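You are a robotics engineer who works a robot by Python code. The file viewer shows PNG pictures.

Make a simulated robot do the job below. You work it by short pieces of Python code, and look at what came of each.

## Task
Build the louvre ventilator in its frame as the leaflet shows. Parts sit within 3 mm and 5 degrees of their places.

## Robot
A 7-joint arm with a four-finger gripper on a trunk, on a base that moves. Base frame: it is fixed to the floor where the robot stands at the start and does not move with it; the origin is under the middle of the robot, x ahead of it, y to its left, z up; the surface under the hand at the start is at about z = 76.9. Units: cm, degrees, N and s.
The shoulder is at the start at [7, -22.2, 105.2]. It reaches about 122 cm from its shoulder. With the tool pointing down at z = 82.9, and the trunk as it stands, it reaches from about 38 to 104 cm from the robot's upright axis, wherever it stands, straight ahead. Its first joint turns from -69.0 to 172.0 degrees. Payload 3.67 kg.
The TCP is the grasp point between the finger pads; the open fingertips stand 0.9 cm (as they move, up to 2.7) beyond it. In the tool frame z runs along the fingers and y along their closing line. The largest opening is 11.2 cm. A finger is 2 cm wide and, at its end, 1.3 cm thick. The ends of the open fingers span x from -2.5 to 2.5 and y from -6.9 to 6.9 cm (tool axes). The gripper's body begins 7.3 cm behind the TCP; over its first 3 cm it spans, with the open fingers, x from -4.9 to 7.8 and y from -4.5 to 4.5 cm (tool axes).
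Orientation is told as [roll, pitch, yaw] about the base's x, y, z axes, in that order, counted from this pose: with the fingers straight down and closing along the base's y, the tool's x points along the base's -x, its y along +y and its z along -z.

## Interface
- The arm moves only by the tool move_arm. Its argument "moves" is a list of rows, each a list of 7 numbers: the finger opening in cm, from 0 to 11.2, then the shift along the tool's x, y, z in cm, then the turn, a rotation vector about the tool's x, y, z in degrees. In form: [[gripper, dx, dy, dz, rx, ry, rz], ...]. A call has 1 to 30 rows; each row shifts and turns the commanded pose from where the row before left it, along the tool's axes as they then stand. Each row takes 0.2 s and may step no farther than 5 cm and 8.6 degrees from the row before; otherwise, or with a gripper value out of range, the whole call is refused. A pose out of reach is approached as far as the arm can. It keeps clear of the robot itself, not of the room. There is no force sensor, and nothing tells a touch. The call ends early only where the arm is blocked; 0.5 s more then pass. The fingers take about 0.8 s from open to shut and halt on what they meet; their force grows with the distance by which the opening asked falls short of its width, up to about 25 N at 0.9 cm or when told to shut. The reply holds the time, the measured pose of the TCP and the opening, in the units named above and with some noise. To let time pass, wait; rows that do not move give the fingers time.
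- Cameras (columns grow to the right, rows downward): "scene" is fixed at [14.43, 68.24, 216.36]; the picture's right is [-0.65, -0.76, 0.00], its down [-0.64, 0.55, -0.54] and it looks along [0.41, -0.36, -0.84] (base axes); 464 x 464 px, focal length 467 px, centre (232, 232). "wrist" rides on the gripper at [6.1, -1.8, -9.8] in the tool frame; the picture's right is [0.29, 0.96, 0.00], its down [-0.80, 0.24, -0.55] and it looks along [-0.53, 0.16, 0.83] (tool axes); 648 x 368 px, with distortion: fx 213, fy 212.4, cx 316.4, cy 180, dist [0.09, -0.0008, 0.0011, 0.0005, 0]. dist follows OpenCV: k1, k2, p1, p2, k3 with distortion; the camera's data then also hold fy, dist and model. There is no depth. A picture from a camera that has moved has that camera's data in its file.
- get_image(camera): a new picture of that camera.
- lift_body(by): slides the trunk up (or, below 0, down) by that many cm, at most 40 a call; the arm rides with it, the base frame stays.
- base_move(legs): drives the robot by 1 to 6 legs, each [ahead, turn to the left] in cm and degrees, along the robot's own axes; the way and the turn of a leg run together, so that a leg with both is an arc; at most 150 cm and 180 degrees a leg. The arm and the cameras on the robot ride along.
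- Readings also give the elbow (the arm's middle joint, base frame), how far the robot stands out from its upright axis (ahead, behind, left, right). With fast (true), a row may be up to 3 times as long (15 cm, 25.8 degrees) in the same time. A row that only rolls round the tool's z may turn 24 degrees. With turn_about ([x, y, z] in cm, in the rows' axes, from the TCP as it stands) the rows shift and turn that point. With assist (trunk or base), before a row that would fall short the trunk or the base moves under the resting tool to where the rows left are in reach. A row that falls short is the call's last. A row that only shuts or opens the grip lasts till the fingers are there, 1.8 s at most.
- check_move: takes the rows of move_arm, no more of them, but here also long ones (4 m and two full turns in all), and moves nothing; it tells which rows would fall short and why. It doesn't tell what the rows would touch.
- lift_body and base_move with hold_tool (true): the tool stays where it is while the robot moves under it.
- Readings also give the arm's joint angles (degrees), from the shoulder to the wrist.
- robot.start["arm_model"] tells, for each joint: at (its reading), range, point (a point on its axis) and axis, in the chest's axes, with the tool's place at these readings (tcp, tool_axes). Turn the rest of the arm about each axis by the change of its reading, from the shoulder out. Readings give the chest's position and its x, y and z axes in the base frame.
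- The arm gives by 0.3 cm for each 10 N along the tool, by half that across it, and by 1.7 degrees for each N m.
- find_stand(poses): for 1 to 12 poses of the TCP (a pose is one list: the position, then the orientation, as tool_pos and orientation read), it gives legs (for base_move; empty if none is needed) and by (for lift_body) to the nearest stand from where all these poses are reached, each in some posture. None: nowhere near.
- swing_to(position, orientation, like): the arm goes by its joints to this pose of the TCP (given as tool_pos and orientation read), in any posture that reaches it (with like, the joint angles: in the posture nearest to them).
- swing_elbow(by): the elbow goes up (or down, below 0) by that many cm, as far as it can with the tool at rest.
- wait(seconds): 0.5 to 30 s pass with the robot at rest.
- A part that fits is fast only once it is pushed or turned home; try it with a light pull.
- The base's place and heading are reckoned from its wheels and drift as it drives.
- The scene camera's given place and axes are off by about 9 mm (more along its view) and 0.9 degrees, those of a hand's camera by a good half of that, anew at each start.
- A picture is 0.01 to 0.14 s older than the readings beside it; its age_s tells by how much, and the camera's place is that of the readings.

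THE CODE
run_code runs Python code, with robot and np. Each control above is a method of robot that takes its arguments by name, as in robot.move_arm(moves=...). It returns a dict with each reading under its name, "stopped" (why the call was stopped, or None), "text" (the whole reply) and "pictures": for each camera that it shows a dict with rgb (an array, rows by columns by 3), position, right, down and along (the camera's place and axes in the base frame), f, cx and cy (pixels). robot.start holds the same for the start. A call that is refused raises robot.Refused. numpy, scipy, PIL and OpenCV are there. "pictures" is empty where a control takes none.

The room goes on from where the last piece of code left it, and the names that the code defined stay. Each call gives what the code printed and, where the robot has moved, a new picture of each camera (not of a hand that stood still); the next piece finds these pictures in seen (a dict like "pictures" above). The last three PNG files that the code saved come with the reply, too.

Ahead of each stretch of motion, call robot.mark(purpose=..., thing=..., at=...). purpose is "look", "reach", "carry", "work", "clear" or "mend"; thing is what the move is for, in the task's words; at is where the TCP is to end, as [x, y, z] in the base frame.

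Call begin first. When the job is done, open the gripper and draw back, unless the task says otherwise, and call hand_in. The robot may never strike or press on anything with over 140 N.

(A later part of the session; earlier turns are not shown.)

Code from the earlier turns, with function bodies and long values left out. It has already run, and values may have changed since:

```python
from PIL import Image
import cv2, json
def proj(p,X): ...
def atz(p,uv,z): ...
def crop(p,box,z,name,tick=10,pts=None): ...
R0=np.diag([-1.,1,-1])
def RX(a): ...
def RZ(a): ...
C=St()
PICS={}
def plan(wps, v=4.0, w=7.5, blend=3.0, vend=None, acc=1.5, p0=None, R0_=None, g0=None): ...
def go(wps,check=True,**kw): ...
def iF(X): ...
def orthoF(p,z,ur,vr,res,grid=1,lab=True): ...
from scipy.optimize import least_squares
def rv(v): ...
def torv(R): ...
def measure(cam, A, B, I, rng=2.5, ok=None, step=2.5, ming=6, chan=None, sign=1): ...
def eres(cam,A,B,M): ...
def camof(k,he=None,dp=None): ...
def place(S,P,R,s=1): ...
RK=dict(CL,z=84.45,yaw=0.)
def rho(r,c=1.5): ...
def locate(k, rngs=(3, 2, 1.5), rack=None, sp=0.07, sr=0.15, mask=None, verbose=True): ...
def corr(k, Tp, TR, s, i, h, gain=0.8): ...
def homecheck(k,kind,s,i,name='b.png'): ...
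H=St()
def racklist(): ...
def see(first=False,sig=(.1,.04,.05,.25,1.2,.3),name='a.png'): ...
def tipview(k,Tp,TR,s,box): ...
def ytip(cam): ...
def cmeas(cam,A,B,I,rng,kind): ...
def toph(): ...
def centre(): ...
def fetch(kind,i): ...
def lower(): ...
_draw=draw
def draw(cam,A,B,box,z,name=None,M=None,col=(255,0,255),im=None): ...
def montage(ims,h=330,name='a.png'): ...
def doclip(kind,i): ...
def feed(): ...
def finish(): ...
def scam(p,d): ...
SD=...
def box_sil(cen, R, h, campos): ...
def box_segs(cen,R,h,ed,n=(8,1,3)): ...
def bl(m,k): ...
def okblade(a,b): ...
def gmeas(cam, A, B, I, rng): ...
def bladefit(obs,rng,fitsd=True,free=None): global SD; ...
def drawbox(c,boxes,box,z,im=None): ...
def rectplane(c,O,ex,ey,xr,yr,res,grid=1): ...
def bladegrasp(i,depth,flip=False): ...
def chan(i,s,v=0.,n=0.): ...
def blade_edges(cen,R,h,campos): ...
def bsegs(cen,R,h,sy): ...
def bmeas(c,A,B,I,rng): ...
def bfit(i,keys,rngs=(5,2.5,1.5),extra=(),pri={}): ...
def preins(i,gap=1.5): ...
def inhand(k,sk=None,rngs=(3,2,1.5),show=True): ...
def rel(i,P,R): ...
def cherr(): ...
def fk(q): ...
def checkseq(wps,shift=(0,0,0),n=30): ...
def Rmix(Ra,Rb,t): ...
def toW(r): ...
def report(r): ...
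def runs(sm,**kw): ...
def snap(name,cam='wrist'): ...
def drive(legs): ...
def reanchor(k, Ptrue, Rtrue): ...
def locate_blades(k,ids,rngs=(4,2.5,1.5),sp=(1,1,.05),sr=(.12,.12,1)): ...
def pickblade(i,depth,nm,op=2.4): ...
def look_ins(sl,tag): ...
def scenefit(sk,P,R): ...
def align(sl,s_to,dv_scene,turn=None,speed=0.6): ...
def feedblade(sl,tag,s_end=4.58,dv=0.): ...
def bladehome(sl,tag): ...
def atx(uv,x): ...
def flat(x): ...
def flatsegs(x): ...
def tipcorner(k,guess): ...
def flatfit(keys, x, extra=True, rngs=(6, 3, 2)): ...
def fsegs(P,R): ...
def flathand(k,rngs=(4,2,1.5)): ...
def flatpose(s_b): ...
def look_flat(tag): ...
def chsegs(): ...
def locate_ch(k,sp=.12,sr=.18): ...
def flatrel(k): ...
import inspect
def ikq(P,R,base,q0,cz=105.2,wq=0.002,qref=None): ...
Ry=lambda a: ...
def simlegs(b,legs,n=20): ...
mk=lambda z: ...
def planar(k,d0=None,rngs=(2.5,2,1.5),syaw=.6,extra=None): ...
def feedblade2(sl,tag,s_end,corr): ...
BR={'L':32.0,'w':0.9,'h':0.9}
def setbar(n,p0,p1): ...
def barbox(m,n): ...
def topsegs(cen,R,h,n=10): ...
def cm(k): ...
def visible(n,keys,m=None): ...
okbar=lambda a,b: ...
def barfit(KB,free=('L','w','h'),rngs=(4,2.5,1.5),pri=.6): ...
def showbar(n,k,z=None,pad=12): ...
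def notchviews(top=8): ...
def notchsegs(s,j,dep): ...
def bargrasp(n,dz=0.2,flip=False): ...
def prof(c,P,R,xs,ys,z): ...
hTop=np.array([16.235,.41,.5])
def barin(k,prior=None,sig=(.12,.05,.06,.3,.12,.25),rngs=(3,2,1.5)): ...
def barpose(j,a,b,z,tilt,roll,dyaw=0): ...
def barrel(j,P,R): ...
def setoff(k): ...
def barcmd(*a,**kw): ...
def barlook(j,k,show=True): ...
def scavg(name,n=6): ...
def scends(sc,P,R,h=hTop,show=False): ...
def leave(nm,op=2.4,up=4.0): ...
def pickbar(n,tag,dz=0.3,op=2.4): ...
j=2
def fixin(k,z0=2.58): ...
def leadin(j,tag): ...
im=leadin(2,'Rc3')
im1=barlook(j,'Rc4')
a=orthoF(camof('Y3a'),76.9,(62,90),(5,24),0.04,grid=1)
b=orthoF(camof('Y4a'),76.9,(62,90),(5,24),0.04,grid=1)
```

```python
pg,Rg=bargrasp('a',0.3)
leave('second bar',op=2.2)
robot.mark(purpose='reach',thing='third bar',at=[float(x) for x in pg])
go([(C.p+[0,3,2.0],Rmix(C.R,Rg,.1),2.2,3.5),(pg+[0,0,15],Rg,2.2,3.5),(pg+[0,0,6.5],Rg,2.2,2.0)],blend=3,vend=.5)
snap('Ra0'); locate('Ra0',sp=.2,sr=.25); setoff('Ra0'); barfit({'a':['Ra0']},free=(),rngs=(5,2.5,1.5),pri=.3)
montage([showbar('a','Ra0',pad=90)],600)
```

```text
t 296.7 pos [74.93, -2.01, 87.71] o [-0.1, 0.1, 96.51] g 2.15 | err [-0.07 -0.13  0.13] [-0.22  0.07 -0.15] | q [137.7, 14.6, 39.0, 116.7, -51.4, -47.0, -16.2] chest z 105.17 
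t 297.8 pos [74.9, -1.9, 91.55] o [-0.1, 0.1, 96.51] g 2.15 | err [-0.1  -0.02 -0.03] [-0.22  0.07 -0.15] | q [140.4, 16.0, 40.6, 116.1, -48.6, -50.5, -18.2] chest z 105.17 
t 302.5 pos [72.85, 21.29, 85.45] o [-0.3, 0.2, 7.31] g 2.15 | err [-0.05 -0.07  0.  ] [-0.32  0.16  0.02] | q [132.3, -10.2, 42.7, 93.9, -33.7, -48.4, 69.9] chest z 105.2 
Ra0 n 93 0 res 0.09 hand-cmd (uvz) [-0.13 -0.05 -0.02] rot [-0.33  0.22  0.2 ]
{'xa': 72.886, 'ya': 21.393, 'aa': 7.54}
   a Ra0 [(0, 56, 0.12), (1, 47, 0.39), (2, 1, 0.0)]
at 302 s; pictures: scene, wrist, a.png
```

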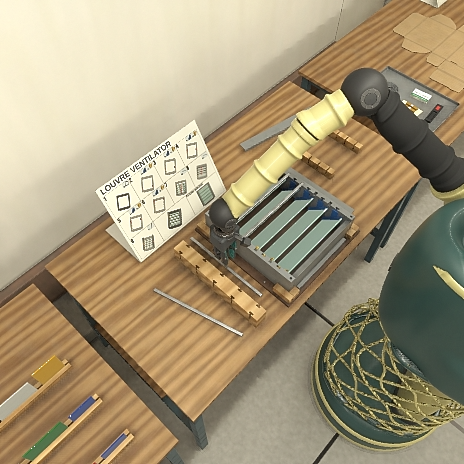

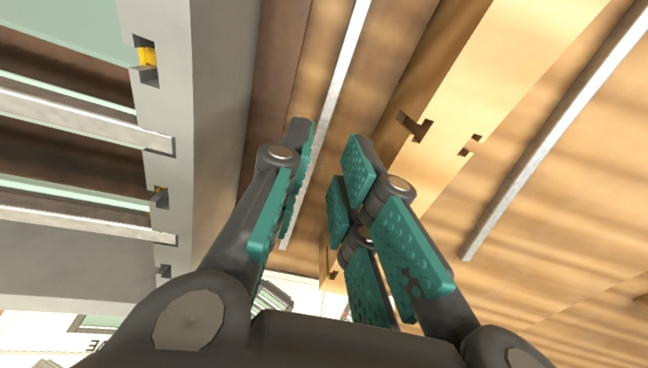

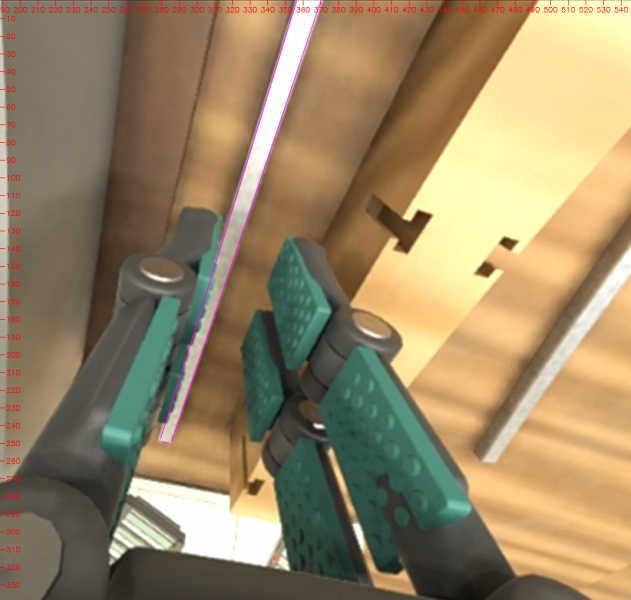

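```python
pickbar('a','Ra1',op=2.2); j=1
H.bp[2]+=.03; H.bd[2]=0; H.bd0=H.bd.copy()
ph,Rh=barpose(j,.3,15.95,0.6,1.6,12)
robot.mark(purpose='carry',thing='third bar',at=[float(x) for x in barpose(j,0,16.3,-1.15,0,0)[0]])
wps=[(C.p+[0,0,4],None,0,1.8),(C.p+[0,0,14],None,0,3.0),(ph+[0,1,4.0],Rh,0,3.0),(ph,Rh,0,1.2)]
sm=plan(wps,blend=3); 
for p,R,g in sm[3:12]: print(np.round(iF(p+R@[16.2,0,3.1]),1),end=' ')
go(wps,blend=3,vend=.3)
im=barlook(j,'Ra2'); setoff('Ra2'); fixin('Ra2',2.55); montage([im],500)
```

```text
t 304.1 pos [72.65, 21.28, 78.8] o [-0.3, 0.2, 7.31] g 2.15 | err [-0.24 -0.11 -0.15] [-0.32  0.16 -0.23] | q [128.1, -12.7, 39.8, 93.7, -35.5, -43.6, 71.1] chest z 105.17 
t 304.6 pos [72.66, 21.27, 78.78] o [-0.3, 0.2, 7.31] g 1.02 | err [-0.23 -0.12 -0.17] [-0.32  0.16 -0.23] | q [128.1, -12.7, 39.8, 93.6, -35.5, -43.6, 71.1] chest z 105.17 
bar centre in hand [-0.09  0.05  2.45]
  bar in hand [-0.08 -0.02  2.4 ] [-0.07  0.01  0.04] [(0, 26, 0.27), (1, 26, 0.24), (2, 8, 0.5), (3, 38, 0.18), (4, 2, -0.0)]
[58.6 12.7 84.2] [58.6 12.7 87.1] [58.5 12.  89.2] [58.3  8.4 89.8] [58.2  4.5 89.7] [58.4  0.7 89.7] [58.8 -3.  89.8] [59.5 -6.6 89.9] [ 60.3 -10.   90. ] t 309.5 pos [68.42, -2.85, 90.3] o [-11.6, 1.9, 96.31] g 1.02 | err [-0.05 -0.11  0.15] [-0.35  0.43 -0.33] | q [141.4, 16.0, 46.1, 128.5, -70.9, -49.3, 8.1] chest z 105.14 
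Ra2 n 143 0 res 0.04 hand-cmd (uvz) [-0.06 -0.01  0.08] rot [-0.33  0.29 -0.28]
  bar in hand [-0.19  0.02  2.5 ] [ 0.02 -0.1   0.08] [(0, 26, -0.63), (1, 26, -0.68), (2, 8, 0.27), (3, 38, 0.16), (4, 1, 0.08)]
  low edge (a,b,z): left [ 0.3  15.92  0.58] right [  0.15 -16.53   1.68] roll 11.7
  bar in hand [-0.35  0.03  2.55] [ 0.   -0.    0.06] [(0, 26, -0.65), (1, 26, -0.58), (2, 8, 0.21), (3, 36, 0.2), (4, 1, 0.02)]
  scene: left end -0.25, right end +0.51 beyond model -> shift -0.38, length +0.27
  bar in hand [-0.14  0.01  2.43] [ 0.   -0.    0.06] [(0, 26, -0.79), (1, 26, -0.61), (2, 8, 0.13), (3, 38, 0.21), (4, 2, 0.0)]
  scene: left end +0.01, right end +0.24 beyond model -> shift -0.11, length +0.24
  bar in hand [-0.1   0.01  2.41] [-0.   -0.    0.05] [(0, 26, -0.8), (1, 25, -0.65), (2, 8, 0.12), (3, 38, 0.21), (4, 2, 0.0)]
  scene: left end +0.06, right end +0.19 beyond model -> shift -0.06, length +0.24
  low edge (a,b,z): left [ 0.26 15.94  0.65] right [  0.11 -16.52   1.74] roll 11.8
at 309 s; pictures: scene, wrist, a.png
```

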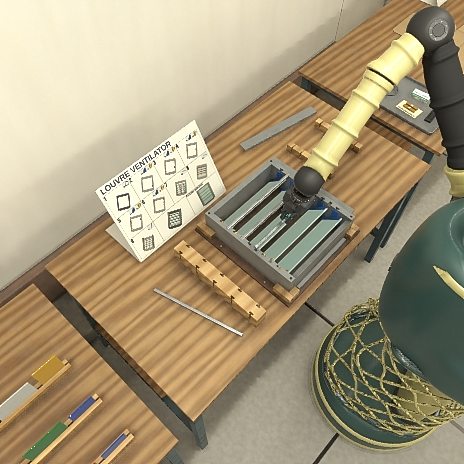

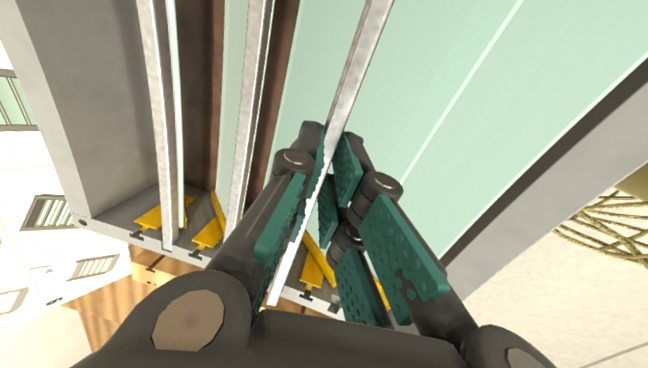

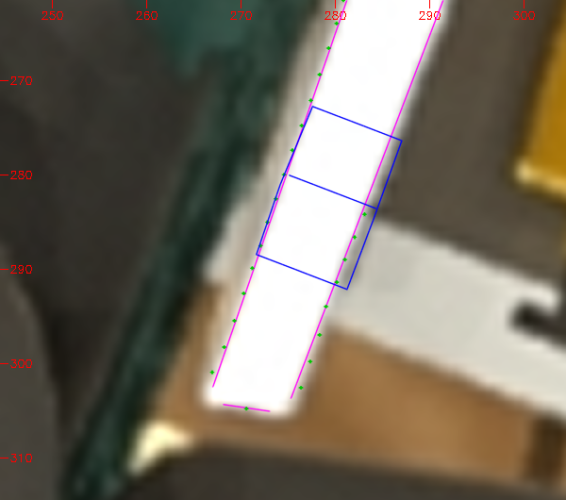

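```python
sc=scam(PICS['Ra2s'],SD); c=camof('Ra2')
H.bp=np.array([-.19,.045,2.46]); barin('Ra2',sig=(.4,.02,.005,.1,.03,.25)); H.bd0=H.bd.copy()
P,R=c['P']+c['R']@(H.bp+H.bd[:3]),c['R']@rv(H.bd[3:])@R0; scends(sc,P,R,show=True); barrel(j,P,R)
ims=[]
for e in (1,-1):
    u=proj(sc,P+e*16.2*R[:,0]).astype(int); bx=(u[0]-12,u[1]-12,u[0]+12,u[1]+12); ims.append(_draw(sc,*topsegs(P,R,hTop)[:2],bx,20))
Image.fromarray(np.hstack(ims)).save('a.png')
```

```text
bar in hand [-0.18  0.01  2.46] [ 0.   -0.    0.06] [(0, 26, -0.76), (1, 26, -0.62), (2, 8, 0.18), (3, 38, 0.2), (4, 1, -0.0)]
[203 216 225 234 243 249 248 245 244 243 228 190 140  98  82  90 109 123 128 125 122 124 130 138 143]
[59 59 60 60 60 60 60 61 60 60 60 60 61 62 61 59 57 57 57 58 59 58 56 54 54]
  scene: left end -0.04, right end +0.29 beyond model -> shift -0.16, length +0.25
  low edge (a,b,z): left [ 0.27 16.01  0.6 ] right [  0.11 -16.44   1.69] roll 11.8
at 309 s; pictures: a.png
```

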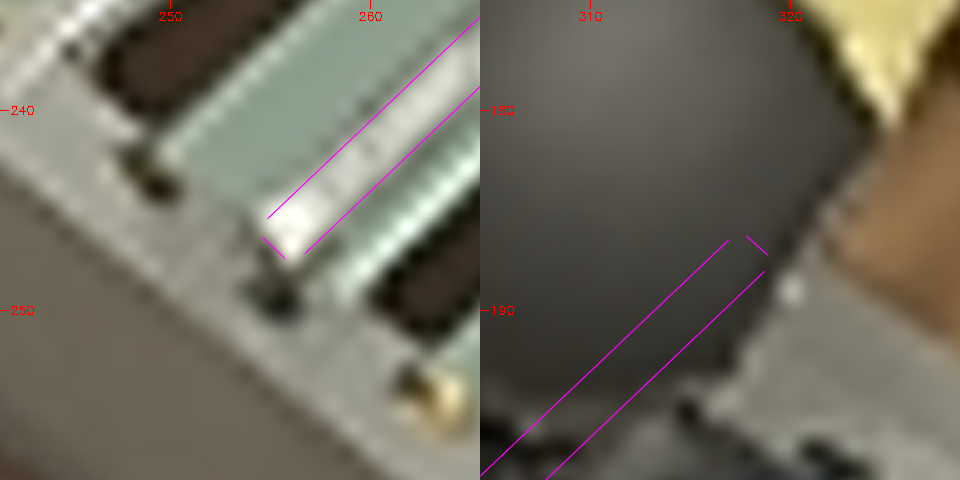

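```python
im=leadin(j,'Ra3'); assert max(H.o[:,2])<-.55 and abs(H.bd[4])<.5
go([barcmd(j,-.04,16.28,-1.3,0,0)+(0,.3)],vend=.2); im1=barlook(j,'Ra4'); montage([im,im1],500)
```

```text
t 313.1 pos [68.74, -2.48, 88.25] o [0.0, -0.1, 96.51] g 1.02 | err [-0.01  0.04  0.01] [-0.15  0.18 -0.21] | q [134.3, 20.6, 48.5, 123.8, -61.4, -52.8, -2.9] chest z 105.14 
Ra3 n 94 0 res 0.06 hand-cmd (uvz) [ 0.02 -0.03  0.01] rot [-0.18  0.05 -0.1 ]
  bar in hand [-0.26 -0.    2.4 ] [-0.02 -0.08  0.09] [(0, 26, -0.04), (1, 25, -0.02), (2, 9, 0.74), (3, 38, 0.28), (4, 2, 0.05)]
  low edge (a,b,z): left [-0.03 16.28 -0.78] right [ -0.04 -16.19  -0.81] roll 0.2
t 313.7 pos [68.63, -2.46, 87.99] o [0.0, 0.0, 96.51] g 1.02 | err [-0.18  0.07  0.33] [-0.25  0.17 -0.21] | q [134.1, 20.3, 48.2, 123.8, -61.6, -52.5, -2.7] chest z 105.17 
Ra4 n 98 0 res 0.09 hand-cmd (uvz) [-0.05  0.01  0.22] rot [-0.12  0.19 -0.22]
  bar in hand [-0.16  0.02  2.48] [ 0.01 -0.02  0.06] [(0, 26, -0.18), (1, 26, -0.19), (2, 8, 0.61), (3, 37, 0.15), (4, 1, -0.01)]
  low edge (a,b,z): left [-0.02 16.31 -1.13] right [ -0.1  -16.16  -1.19] roll 0.0
at 314 s; pictures: scene, wrist, a.png
```

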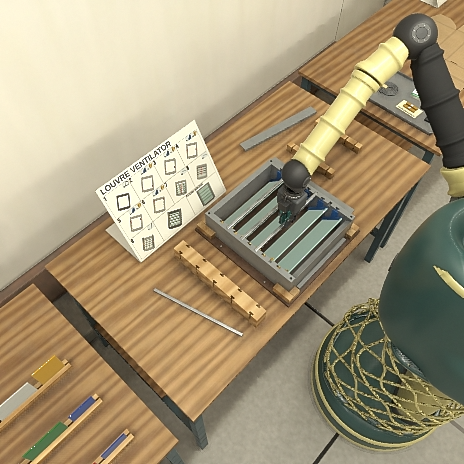

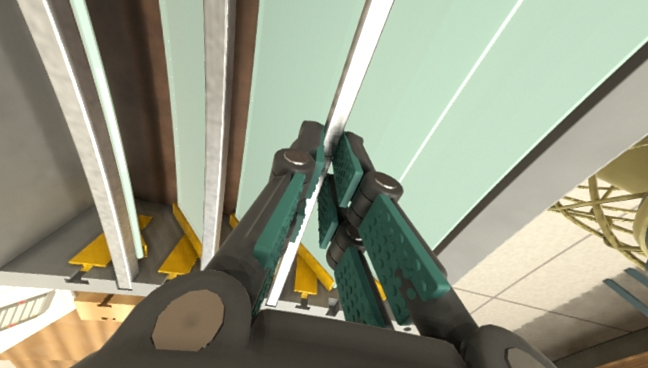

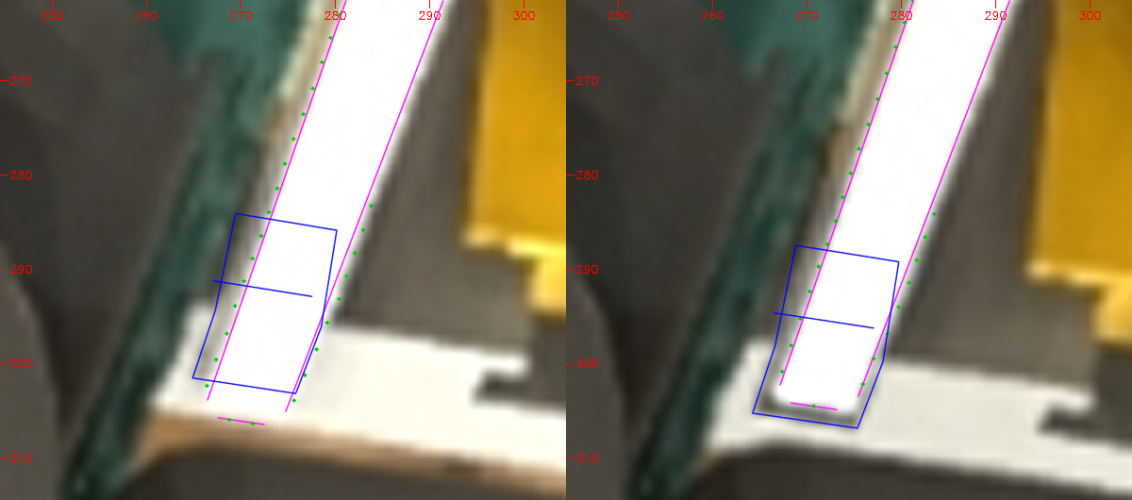

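```python
pg,Rg=bargrasp('b',0.36)
wps=[(C.p+[0,3,6.0],Rmix(C.R,Rg,.08),2.4,3.5),(pg+[0.5,-8,12],Rmix(C.R,Rg,.9),3.2,4.0),(pg+[0,0,8],Rg,3.2,3.0),(pg+[0,0,4],Rg,3.2,1.6)]
t=checkseq([(C.p+[0,0,4],None,2.2)]+wps+[(pg,Rg,2.4)]); print(t); assert 'every row is in reach' in t
leave('third bar',op=2.2)
robot.mark(purpose='reach',thing='fourth bar',at=[float(x) for x in pg])
go(wps,blend=4,vend=.5)
snap('Rb0'); barfit({'b':['Rb0']},free=(),rngs=(5,2.5,1.5),pri=.3)
montage([showbar('b','Rb0',pad=90)],500)
```

```text
every row is in reach
t 314.3 pos [68.67, -2.62, 87.62] o [0.2, -0.2, 96.51] g 2.16 | err [-0.14 -0.09 -0.04] [-0.08  0.39 -0.21] | q [133.9, 20.5, 48.0, 123.9, -61.8, -52.0, -2.8] chest z 105.14 
t 315.3 pos [68.63, -2.56, 91.74] o [0.1, -0.3, 96.41] g 2.16 | err [-0.18 -0.03  0.08] [ 0.04  0.31 -0.31] | q [136.4, 22.1, 50.3, 123.3, -58.2, -55.6, -4.9] chest z 105.12 
t 319.0 pos [65.7, 38.84, 83.19] o [0.2, 0.3, 21.71] g 3.14 | err [-0.06  0.03  0.18] [0.08 0.35 0.08] | q [116.4, -19.8, 58.5, 73.2, -49.7, -63.2, 69.7] chest z 105.13 
{'xb': 65.938, 'yb': 38.817, 'ab': 21.452}
   b Rb0 [(0, 71, 0.59), (1, 66, 0.63), (2, 1, 0.0)]
at 319 s; pictures: scene, wrist, a.png
```

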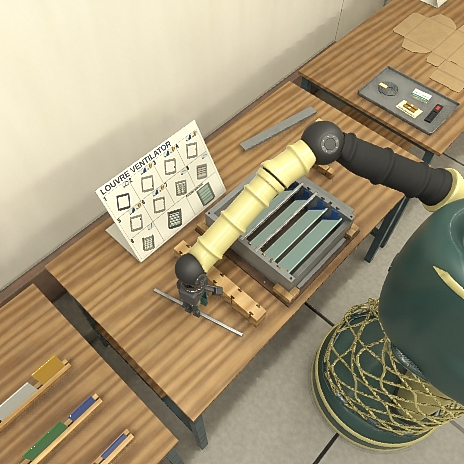

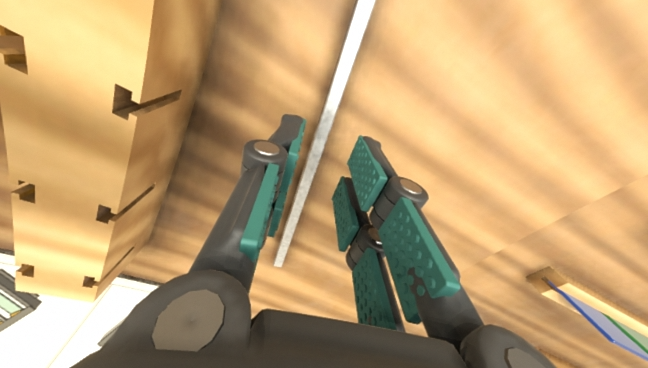

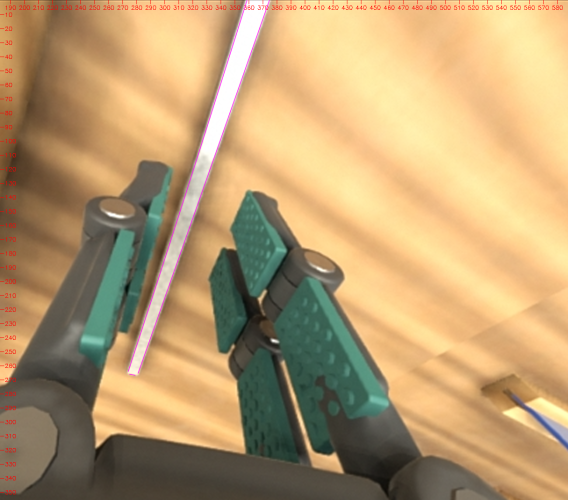

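```python
pickbar('b','Rb1',dz=0.27); j=0
H.bp[2]=2.5; H.bd[2]=0; H.bd0=H.bd.copy()
ph,Rh=barpose(j,.3,15.95,0.6,1.6,12)
robot.mark(purpose='carry',thing='fourth bar',at=[float(x) for x in barpose(j,0,16.3,-1.15,0,0)[0]])
wps=[(C.p+[0,0,4],None,0,2.0),(C.p+[0,-1.5,13],None,0,3.0),(C.p+[-1,-12,15],Rmix(C.R,Rh,.25),0,4.0),(ph+[0,1,4.0],Rh,0,3.5),(ph,Rh,0,1.2)]
sm=plan(wps,blend=4); 
for p,R,g in sm[2:12]: print(np.round(iF(p+R@[16.2,0,3.1]),1),end=' ')
t=checkseq(wps+[barpose(j,-.15,16.3,-.33,0,12),barpose(j,0,16.3,-1.3,0,0)]); assert 'every row is in reach' in t,t
go(wps,blend=4,vend=.3)
im=barlook(j,'Rb2'); setoff('Rb2')
def fixin1(k,z0=2.5,tgt=-.06):
    sc=scavg(k+'s',3); c=camof(k); z=z0; x=H.bp[0]+H.bd[0]
    for it in range(3):
        H.bp=np.array([x,0.045,z]); barin(k,sig=(.4,.02,.005,.1,.03,.25)); x=H.bp[0]+H.bd[0]
        P,R=c['P']+c['R']@(H.bp+H.bd[:3]),c['R']@rv(H.bd[3:])@R0; o=scends(sc,P,R,show=it==2); sh=o[0]-tgt
        if it<2: dz=np.clip(sh/2.3*.9,-.15,.15); z+=dz; x-=1.85*dz
    H.bd0=H.bd.copy(); H.o=barrel(j,P,R)
fixin1('Rb2'); montage([im],500)
```

```text
t 320.3 pos [65.74, 38.78, 78.94] o [0.1, 0.4, 21.21] g 2.44 | err [-0.2  -0.04  0.02] [-0.05  0.41 -0.24] | q [112.5, -20.1, 57.7, 72.7, -53.1, -61.8, 71.6] chest z 105.29 
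t 320.8 pos [65.75, 38.79, 78.92] o [0.1, 0.4, 21.21] g 1.01 | err [-0.19 -0.03  0.  ] [-0.05  0.41 -0.24] | q [112.5, -20.2, 57.6, 72.7, -53.1, -61.8, 71.5] chest z 105.28 
bar centre in hand [-0.06 -0.02  2.5 ]
  bar in hand [-0.05 -0.01  2.44] [-0.06 -0.   -0.19] [(0, 25, 0.28), (1, 26, 0.32), (2, 8, 0.66), (3, 32, 0.11), (4, 2, -0.0)]
[54.2 26.6 81.8] [54.2 26.1 84.7] [54.  25.3 87.2] [53.9 22.5 88.9] [54.  17.1 89.7] [54.1 11.6 90.2] [54.6  6.7 90.5] [55.2  2.  90.5] [55.9 -2.6 90.6] [56.8 -7.1 90.6] t 325.5 pos [62.14, -3.49, 90.16] o [-11.8, 1.4, 96.31] g 1.01 | err [-0.17 -0.07 -0.01] [ 0.13  0.28 -0.09] | q [130.5, 23.3, 61.0, 134.8, -80.2, -63.6, 21.0] chest z 105.21 
Rb2 n 131 0 res 0.05 hand-cmd (uvz) [-0.14  0.03  0.04] rot [-0.13  0.13 -0.17]
  bar in hand [-0.16  0.01  2.51] [ 0.02 -0.1   0.  ] [(0, 26, -0.54), (1, 26, -0.58), (2, 8, 0.28), (3, 36, 0.15), (4, 1, 0.08)]
  low edge (a,b,z): left [ 0.2  15.97  0.61] right [  0.1  -16.48   1.59] roll 11.9
  bar in hand [-0.2   0.02  2.5 ] [ 0.   -0.   -0.01] [(0, 26, -0.64), (1, 26, -0.53), (2, 8, 0.22), (3, 36, 0.2), (4, 1, 0.01)]
  scene: left end -0.36, right end +0.43 beyond model -> shift -0.40, length +0.07
  bar in hand [ 0.04 -0.    2.38] [-0.   -0.   -0.02] [(0, 26, -0.81), (1, 25, -0.56), (2, 8, 0.22), (3, 37, 0.2), (4, 2, -0.0)]
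  scene: left end -0.07, right end +0.11 beyond model -> shift -0.09, length +0.04
  bar in hand [ 0.05 -0.    2.38] [-0.   -0.   -0.03] [(0, 26, -0.8), (1, 25, -0.59), (2, 8, 0.23), (3, 37, 0.2), (4, 2, -0.0)]
[236 234 238 244 250 253 256 262 270 268 244 198 143 102  85  89 102 115 124 128 129 127 125 124 127]
[66 67 68 69 69 69 69 70 71 72 73 74 74 74 74 75 75 76 77 78 78 79 79 79 79]
  scene: left end -0.06, right end +0.10 beyond model -> shift -0.08, length +0.04
  low edge (a,b,z): left [ 0.21 15.87  0.74] right [  0.02 -16.58   1.7 ] roll 11.9
at 325 s; pictures: scene, wrist, a.png
```

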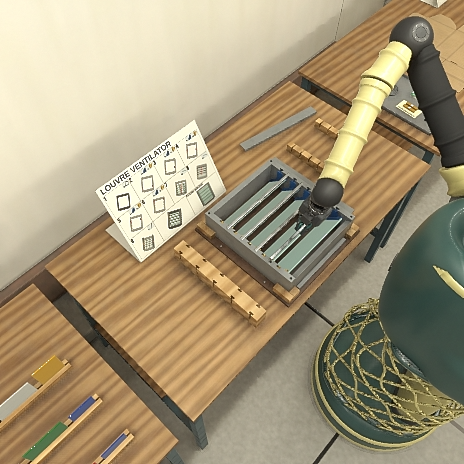

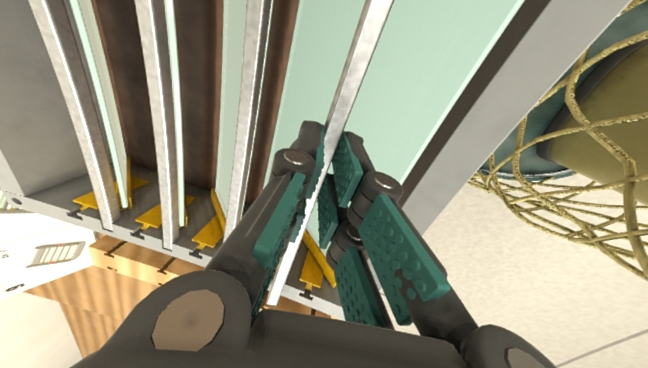

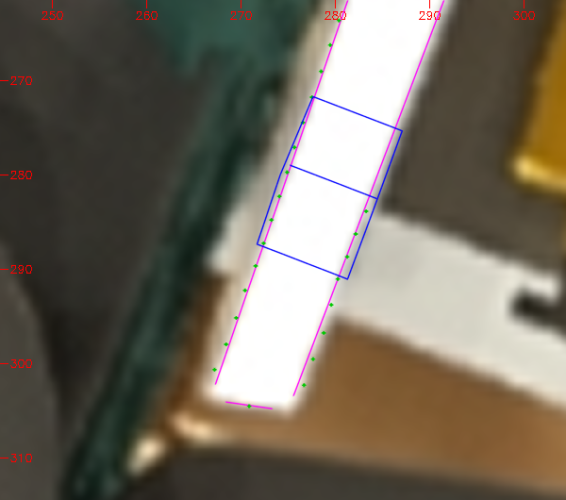

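```python
H.bp=np.array([.05,.045,2.49]); barin('Rb2',np.array([0,0,0,0,-.39,0.]),sig=(.4,.02,.005,.1,.01,.25)); H.bd0=H.bd.copy(); c=camof('Rb2')
P,R=c['P']+c['R']@(H.bp+H.bd[:3]),c['R']@rv(H.bd[3:])@R0; scends(scam(PICS['Rb2s'],SD),P,R); barrel(j,P,R)
im=leadin(j,'Rb3'); montage([im],500); assert max(H.o[:,2])<-.55
go([barcmd(j,-.04,16.28,-1.3,0,0)+(0,.3)],vend=.2); im1=barlook(j,'Rb4'); montage([im,im1],500)
```

```text
bar in hand [0.04 0.01 2.49] [ 0.   -0.39  0.05] [(0, 26, -0.63), (1, 26, -0.51), (2, 8, 0.29), (3, 36, 0.14), (4, 2, -0.0)]
  scene: left end -0.07, right end +0.26 beyond model -> shift -0.17, length +0.19
  low edge (a,b,z): left [ 0.21 15.89  0.73] right [  0.03 -16.57   1.47] roll 11.9
t 329.0 pos [62.56, -3.05, 88.35] o [-0.1, 0.5, 96.51] g 1.01 | err [-0.06 -0.02  0.04] [-0.2  -0.03 -0.17] | q [124.9, 26.2, 62.3, 130.3, -71.2, -63.7, 11.1] chest z 105.22 
Rb3 n 90 0 res 0.06 hand-cmd (uvz) [-0.05 -0.04  0.02] rot [-0.25 -0.11 -0.14]
  bar in hand [-0.12  0.    2.43] [ 0.01 -0.5   0.11] [(0, 26, -0.18), (1, 26, -0.13), (2, 9, 0.6), (3, 37, 0.23), (4, 2, 0.12)]
  low edge (a,b,z): left [-0.03 16.22 -0.79] right [ -0.08 -16.25  -0.7 ] roll 0.2
t 329.7 pos [62.41, -3.08, 87.94] o [-0.2, 0.4, 96.51] g 1.01 | err [-0.27 -0.03  0.21] [-0.09 -0.12 -0.16] | q [124.7, 26.1, 61.9, 130.3, -71.7, -63.2, 11.3] chest z 105.0 
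Rb4 n 92 0 res 0.07 hand-cmd (uvz) [-0.08 -0.02  0.2 ] rot [ 0.12 -0.07 -0.09]
  bar in hand [0.05 0.02 2.5 ] [ 0.01 -0.41  0.07] [(0, 26, -0.15), (1, 27, -0.11), (2, 8, 0.61), (3, 36, 0.25), (4, 2, -0.0)]
  low edge (a,b,z): left [-0.02 16.25 -1.09] right [ -0.04 -16.22  -1.21] roll 0.2
at 330 s; pictures: scene, wrist, a.png
```

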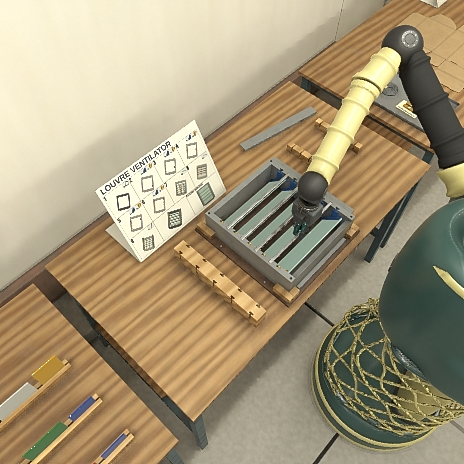

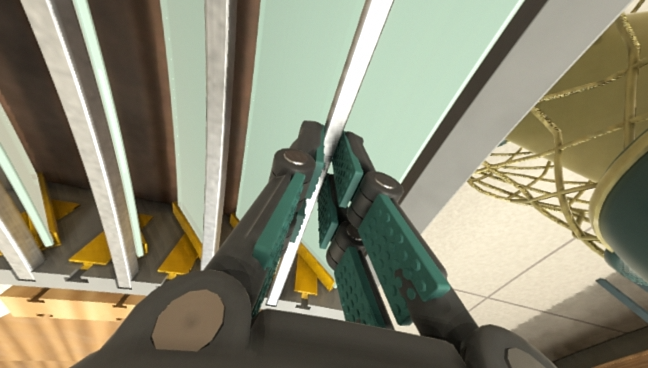

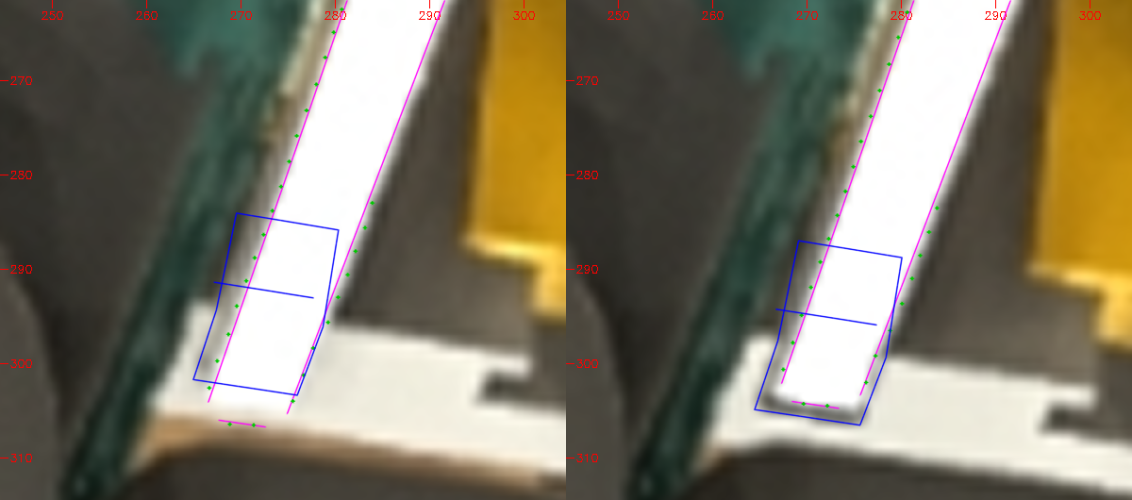

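```python
a=crop(camof('Rc0'),(260,265,370,330),7,None); b=crop(camof('Rc0'),(515,270,648,345),7*110/133,None)
c_=crop(camof('Rd2'),(400,150,510,260),7,None); d=crop(camof('Rd0'),(540,170,648,270),7,None)
e=crop(camof('L5b'),(400,35,510,130),7,None); f=crop(camof('Rd2'),(560,220,648,300),8.7,None)
def grid(ims,w=760,h=560,cols=2):
    o=[]
    for i in ims:
        s=min(w/i.shape[1],h/i.shape[0]); j_=cv2.resize(i,(int(i.shape[1]*s),int(i.shape[0]*s)),interpolation=cv2.INTER_AREA); z=np.zeros((h,w,3),np.uint8); z[:j_.shape[0],:j_.shape[1]]=j_; o.append(z)
    while len(o)%cols: o.append(np.zeros((h,w,3),np.uint8))
    return np.vstack([np.hstack(o[i:i+cols]) for i in range(0,len(o),cols)])
Image.fromarray(grid([a,b,c_,d,e,f],600,480,3)).save('a.png')
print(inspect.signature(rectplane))
```

```text
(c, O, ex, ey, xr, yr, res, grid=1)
at 330 s; pictures: a.png
```

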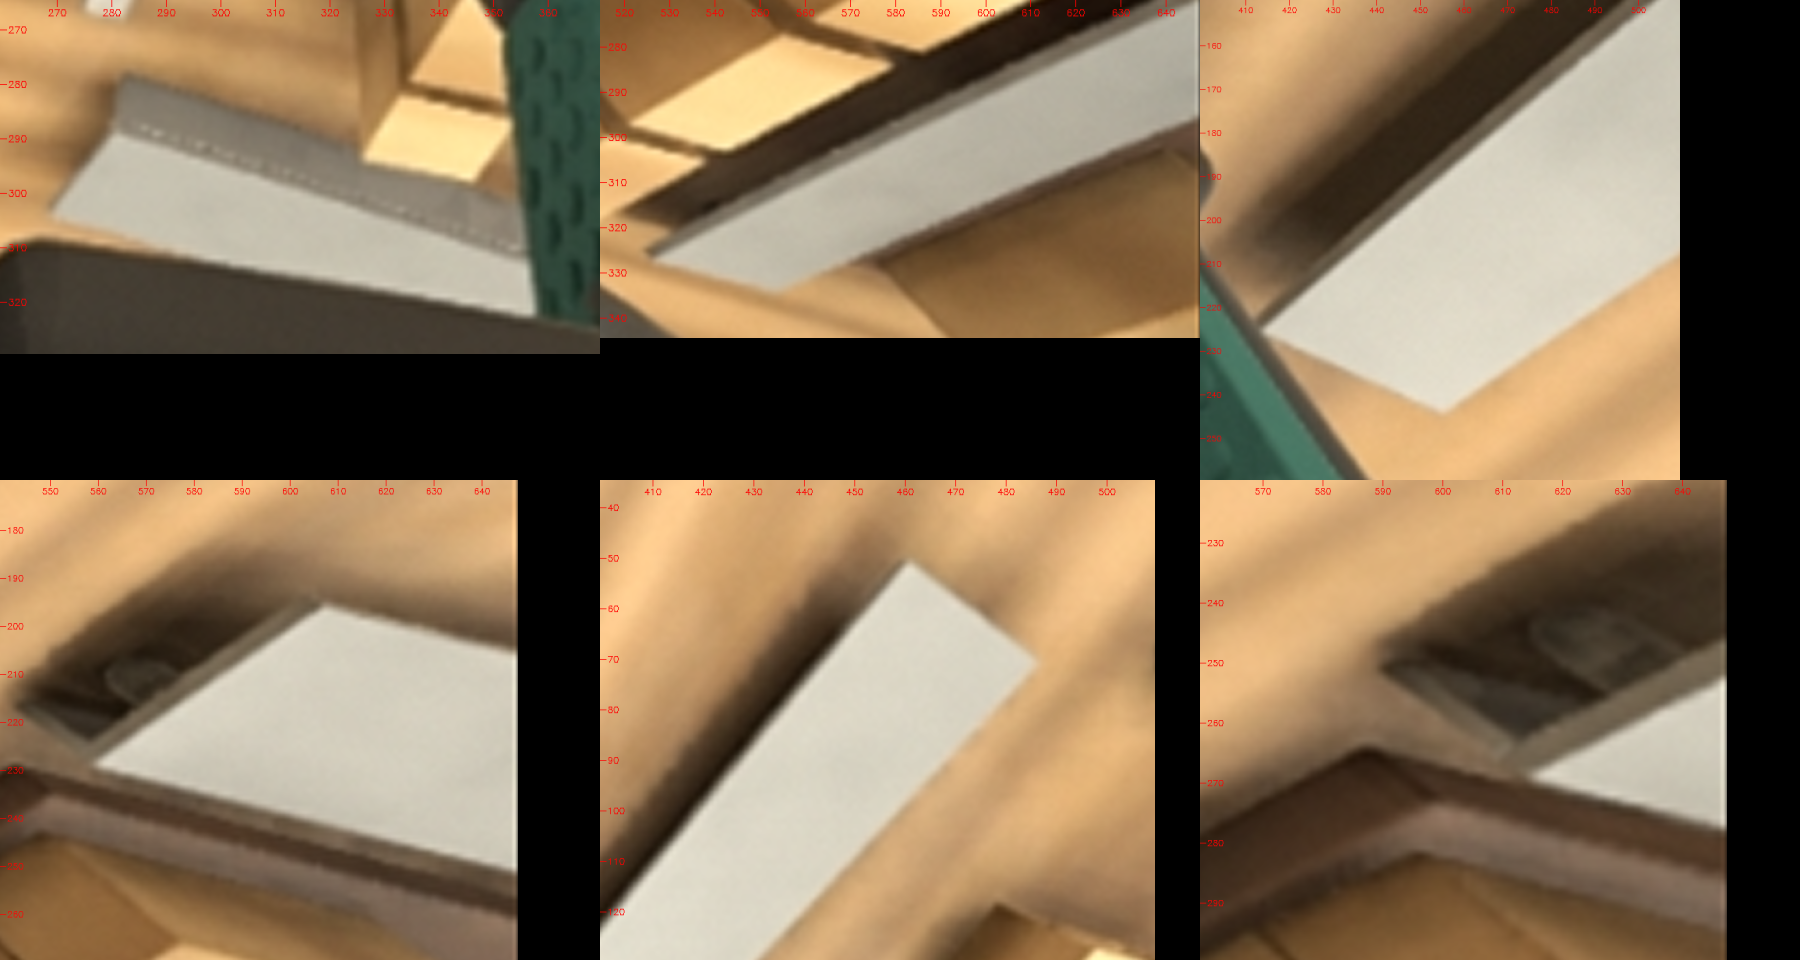

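```python
def bright(im,g=.45): return (255*(im/255.)**g).astype(np.uint8)
a=bright(crop(camof('Rd2'),(580,225,648,280),12,None)); b=bright(crop(camof('Rd1'),(580,225,648,280),12,None)); c_=bright(crop(camof('Rd0'),(535,180,615,240),10,None))
d=bright(crop(camof('L5g'),(440,270,520,330),10,None))
Image.fromarray(grid([a,b,c_,d],816,660,2)).save('a.png')
Image.fromarray(grid([crop(camof('Rd3'),(90,100,210,275),6,None,tick=0),crop(camof('Rd8'),(0,110,170,330),5,None,tick=0)],800,1000,2)).save('b.png')
```

```text
at 330 s; pictures: a.png, b.png
```

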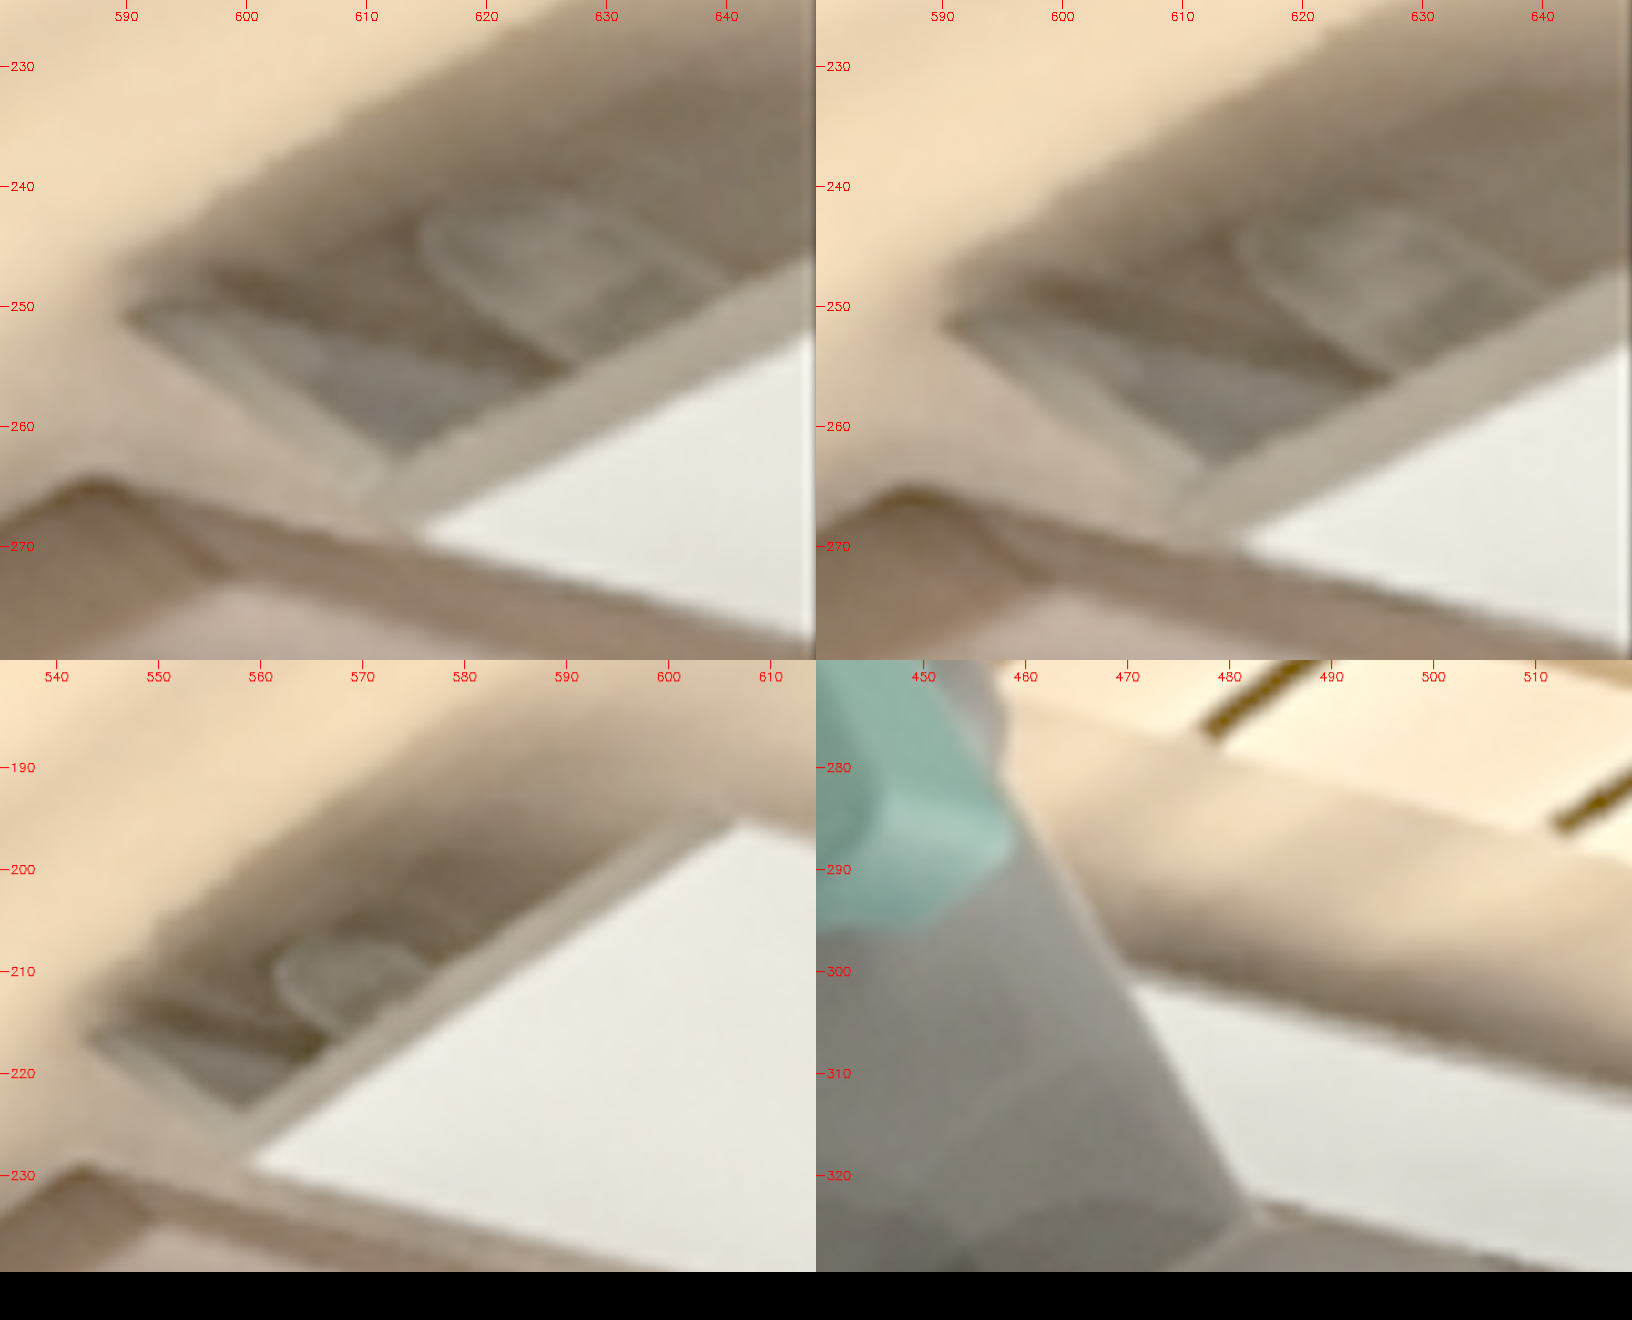

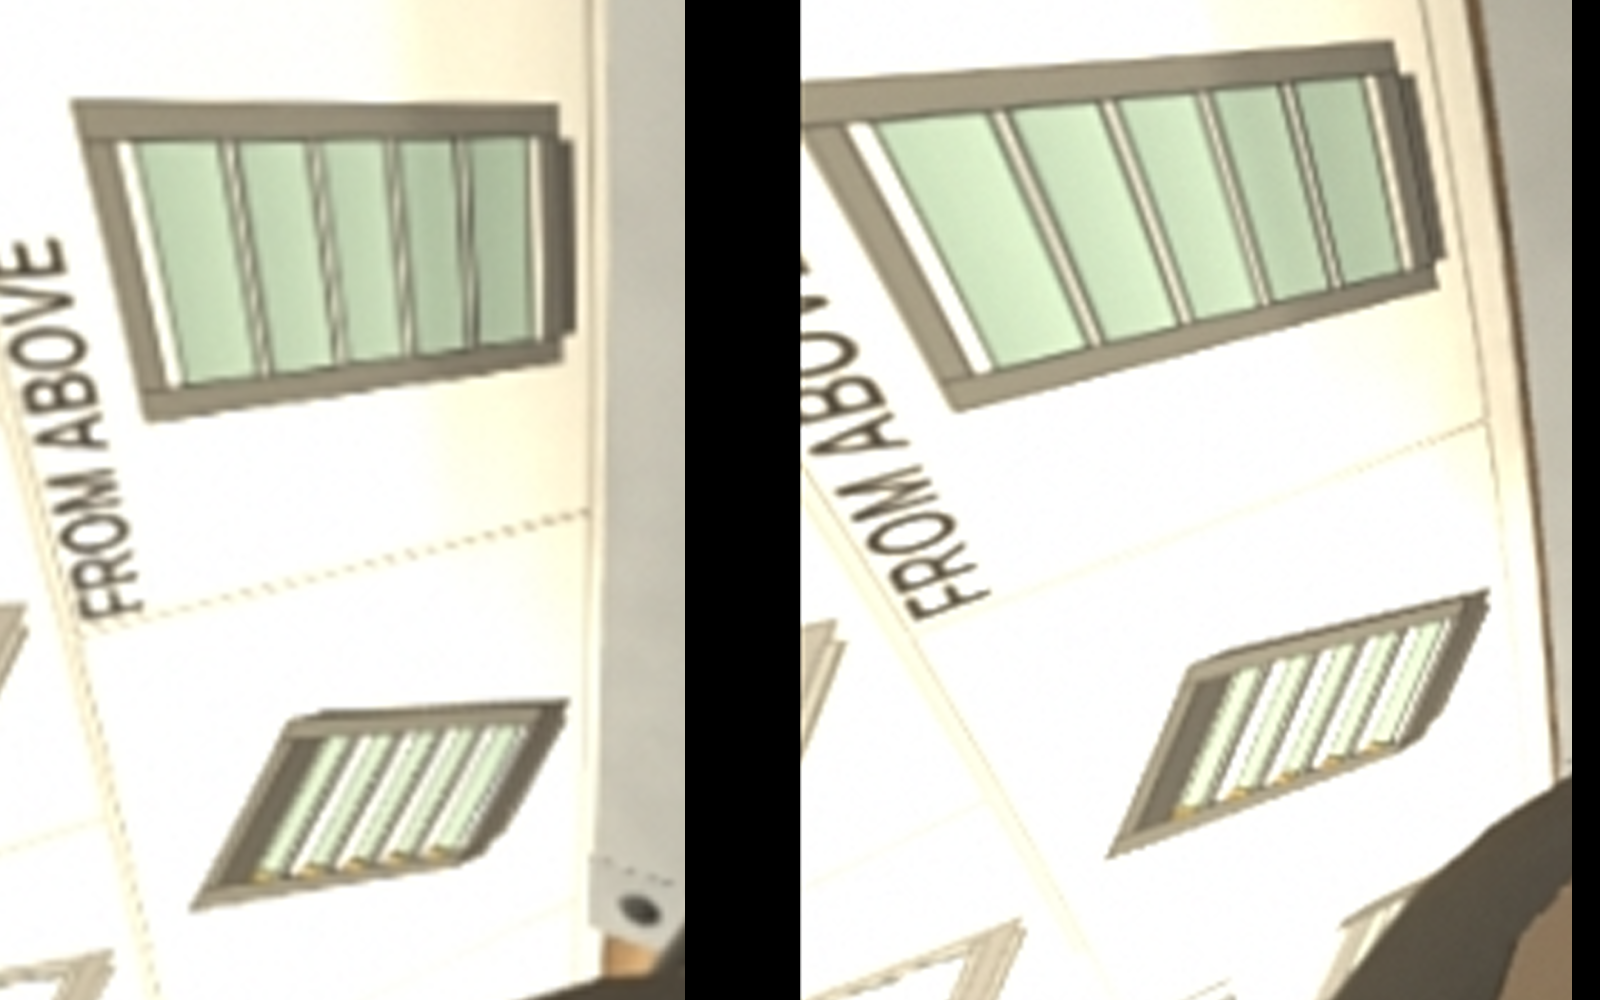

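```python
ST={'L':37.6,'W':3.6,'z':77.6,'r':0.}
c=camof('L5b'); q=[atz(c,uv,77.6) for uv in [(461,50.3),(486.5,70.5),(295,254.5),(311,261)]]; print(q)
p0,p1=(q[0]+q[1])/2,(q[2]+q[3])/2; ST['xf'],ST['yf']=((p0+p1)/2)[:2]; ST['af']=np.degrees(np.arctan2(*(p1-p0)[1::-1])); print(np.linalg.norm(p1-p0),ST['af'])
c=camof('Rd0'); qa=(atz(c,(558.5,229),77.6)+atz(c,(607,195.5),77.6))/2; c=camof('L4a'); qb=(atz(c,(291,199),77.6)+atz(c,(288,215),77.6))/2; print(qa,qb,np.linalg.norm(qa-qb))
ST['xn'],ST['yn']=((qa+qb)/2)[:2]; ST['an']=np.degrees(np.arctan2(*(qa-qb)[1::-1]))
# strip axes: x along, y towards the lip, z up; origin = middle of the top face
def stpose(m,n): return np.array([m['x'+n],m['y'+n],m['z']]),RZ(m['a'+n])@RX(m['r'])
def stsegs(P,R,m=None,n=12):
    m=m or ST; S=[]; L,W=m['L']/2,m['W']/2; xs=np.linspace(-L+.3,L-.3,n+1)
    for x0,x1 in zip(xs[:-1],xs[1:]):
        for sy in (1,-1): S.append(([x0,sy*W,0],[x1,sy*W,0],[0,-sy,0]))
    for e in (1,-1): S.append(([e*L,-W+.3,0],[e*L,W-.3,0],[-e,0,0]))
    return place(np.array(S,float),P,R)
okst=lambda a,b:a[2]>135 and abs(a[0]-a[2])<32 and abs(a[0]-a[1])<12
KS={'f':['D1','L5b','L5g','Rd0','Rd2','Rc0','B5_1','B4_1'],'n':['B1b','B2_1','B3_1','B4_1','B5_1','B5z','B2z','L4a','L4b','D1','Rd0','Rd2','Rc0','L5b']}
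def stfit(KS,free=('L','W','z','r'),rngs=(6,3,1.5),pri=1.):
    names=[p+n for n in KS for p in 'xya']+list(free); cams={k:cm(k) for n in KS for k in KS[n]}
    for rng in rngs:
        Ms={(n,k):measure(cams[k],*stsegs(*stpose(ST,n)),rng,okst,chan=[0,0,1],ming=6,step=3) for n in KS for k in KS[n]}
        x0=np.array([ST[n] for n in names])
        def f(x):
            m=dict(ST,**dict(zip(names,x))); S={n:stsegs(*stpose(m,n),m) for n in KS}
            return np.concatenate([rho(eres(cams[k],*S[n][:2],M)/.6) for (n,k),M in Ms.items()]+[(x-x0)/pri])
        ST.update(zip(names,least_squares(f,x0,x_scale=.1).x))
    print({n:round(float(ST[n]),3) for n in names})
    for (n,k),M in Ms.items():
        A,B,_=stsegs(*stpose(ST,n)); r=eres(cams[k],A,B,M)/M[:,6]; j=M[:,0].astype(int); g=np.where(j<24,j%2,j-22)
        print('  ',n,k,[(int(t),int((g==t).sum()),round(float(np.median(r[g==t])),2)) for t in np.unique(g)])
stfit(KS,rngs=(8,5,3,2))
def showst(n,k,z=3,pad=12):
    c=cm(k); A,B,_=stsegs(*stpose(ST,n)); u=proj(c,np.vstack([A,B])); Hh,W=c['rgb'].shape[:2]; lo=np.clip(u.min(0)-pad,0,[W,Hh]).astype(int); hi=np.clip(u.max(0)+pad,0,[W,Hh]).astype(int)
    return _draw(c,A,B,(*lo,*hi),z)
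Image.fromarray(grid([showst('f','L5b'),showst('f','Rd0'),showst('f','D1'),showst('n','B5z'),showst('n','L4a'),showst('n','Rc0')],560,480,3)).save('a.png')
```

```text
[array([108.24, -55.47,  77.6 ]), array([104.52, -55.15,  77.6 ]), array([111.02, -18.22,  77.6 ]), array([107.49, -17.76,  77.6 ])]
37.435473420942046 85.59244798938991
[ 97.17 -22.37  77.6 ] [ 59.65 -27.63  77.6 ] 37.894741668917135
{'xf': 107.732, 'yf': -36.615, 'af': 85.485, 'xn': 78.373, 'yn': -24.828, 'an': 7.631, 'L': 37.56, 'W': 3.84, 'z': 77.456, 'r': 0.36}
   f D1 [(0, 34, -0.23), (1, 42, 0.51)]
   f L5b [(0, 33, -0.32), (1, 70, 0.41), (2, 1, 0.38), (3, 8, -0.05)]
   f L5g [(0, 51, 0.35), (1, 68, -0.79), (2, 2, 0.15)]
   f Rd0 [(0, 27, -0.23), (1, 45, -0.49), (2, 1, -0.17)]
   f Rd2 [(0, 9, -1.15), (1, 44, 0.13), (2, 7, 0.18)]
   f Rc0 [(0, 26, 0.71), (1, 6, -0.91), (3, 5, 0.55)]
   f B5_1 [(0, 78, -0.07), (1, 44, 0.17)]
   f B4_1 [(0, 73, -0.47), (1, 25, 0.62)]
   n B1b [(0, 52, -0.18), (1, 58, 0.21), (3, 11, -0.05)]
   n B2_1 [(0, 64, -0.4), (1, 47, 0.46)]
   n B3_1 [(0, 66, 0.39), (1, 50, -0.38), (2, 3, 0.41)]
   n B4_1 [(0, 59, -0.08), (1, 49, 0.12), (2, 3, 0.13)]
   n B5_1 [(0, 43, 0.56), (1, 42, -0.62), (2, 7, -0.05)]
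   n B5z [(0, 49, -0.09), (1, 40, -0.03), (2, 4, 0.08)]
   n B2z [(0, 60, 0.01), (1, 59, -0.05)]
   n L4a [(0, 54, 0.42), (1, 63, 0.07), (2, 1, 0.42), (3, 4, -0.24)]
   n L4b [(0, 59, 0.3), (1, 55, 0.47)]
   n D1 [(0, 22, 0.26), (1, 21, 0.02), (2, 3, -0.03)]
   n Rd0 [(0, 26, 0.11), (1, 10, -0.09), (2, 12, -0.53)]
   n Rd2 [(0, 7, 0.08), (2, 5, 0.99)]
   n Rc0 [(0, 25, -0.78), (1, 39, 0.61), (2, 2, -0.89)]
   n L5b [(0, 17, -0.1), (1, 20, 0.53), (3, 2, -0.51)]
at 330 s; pictures: a.png
```

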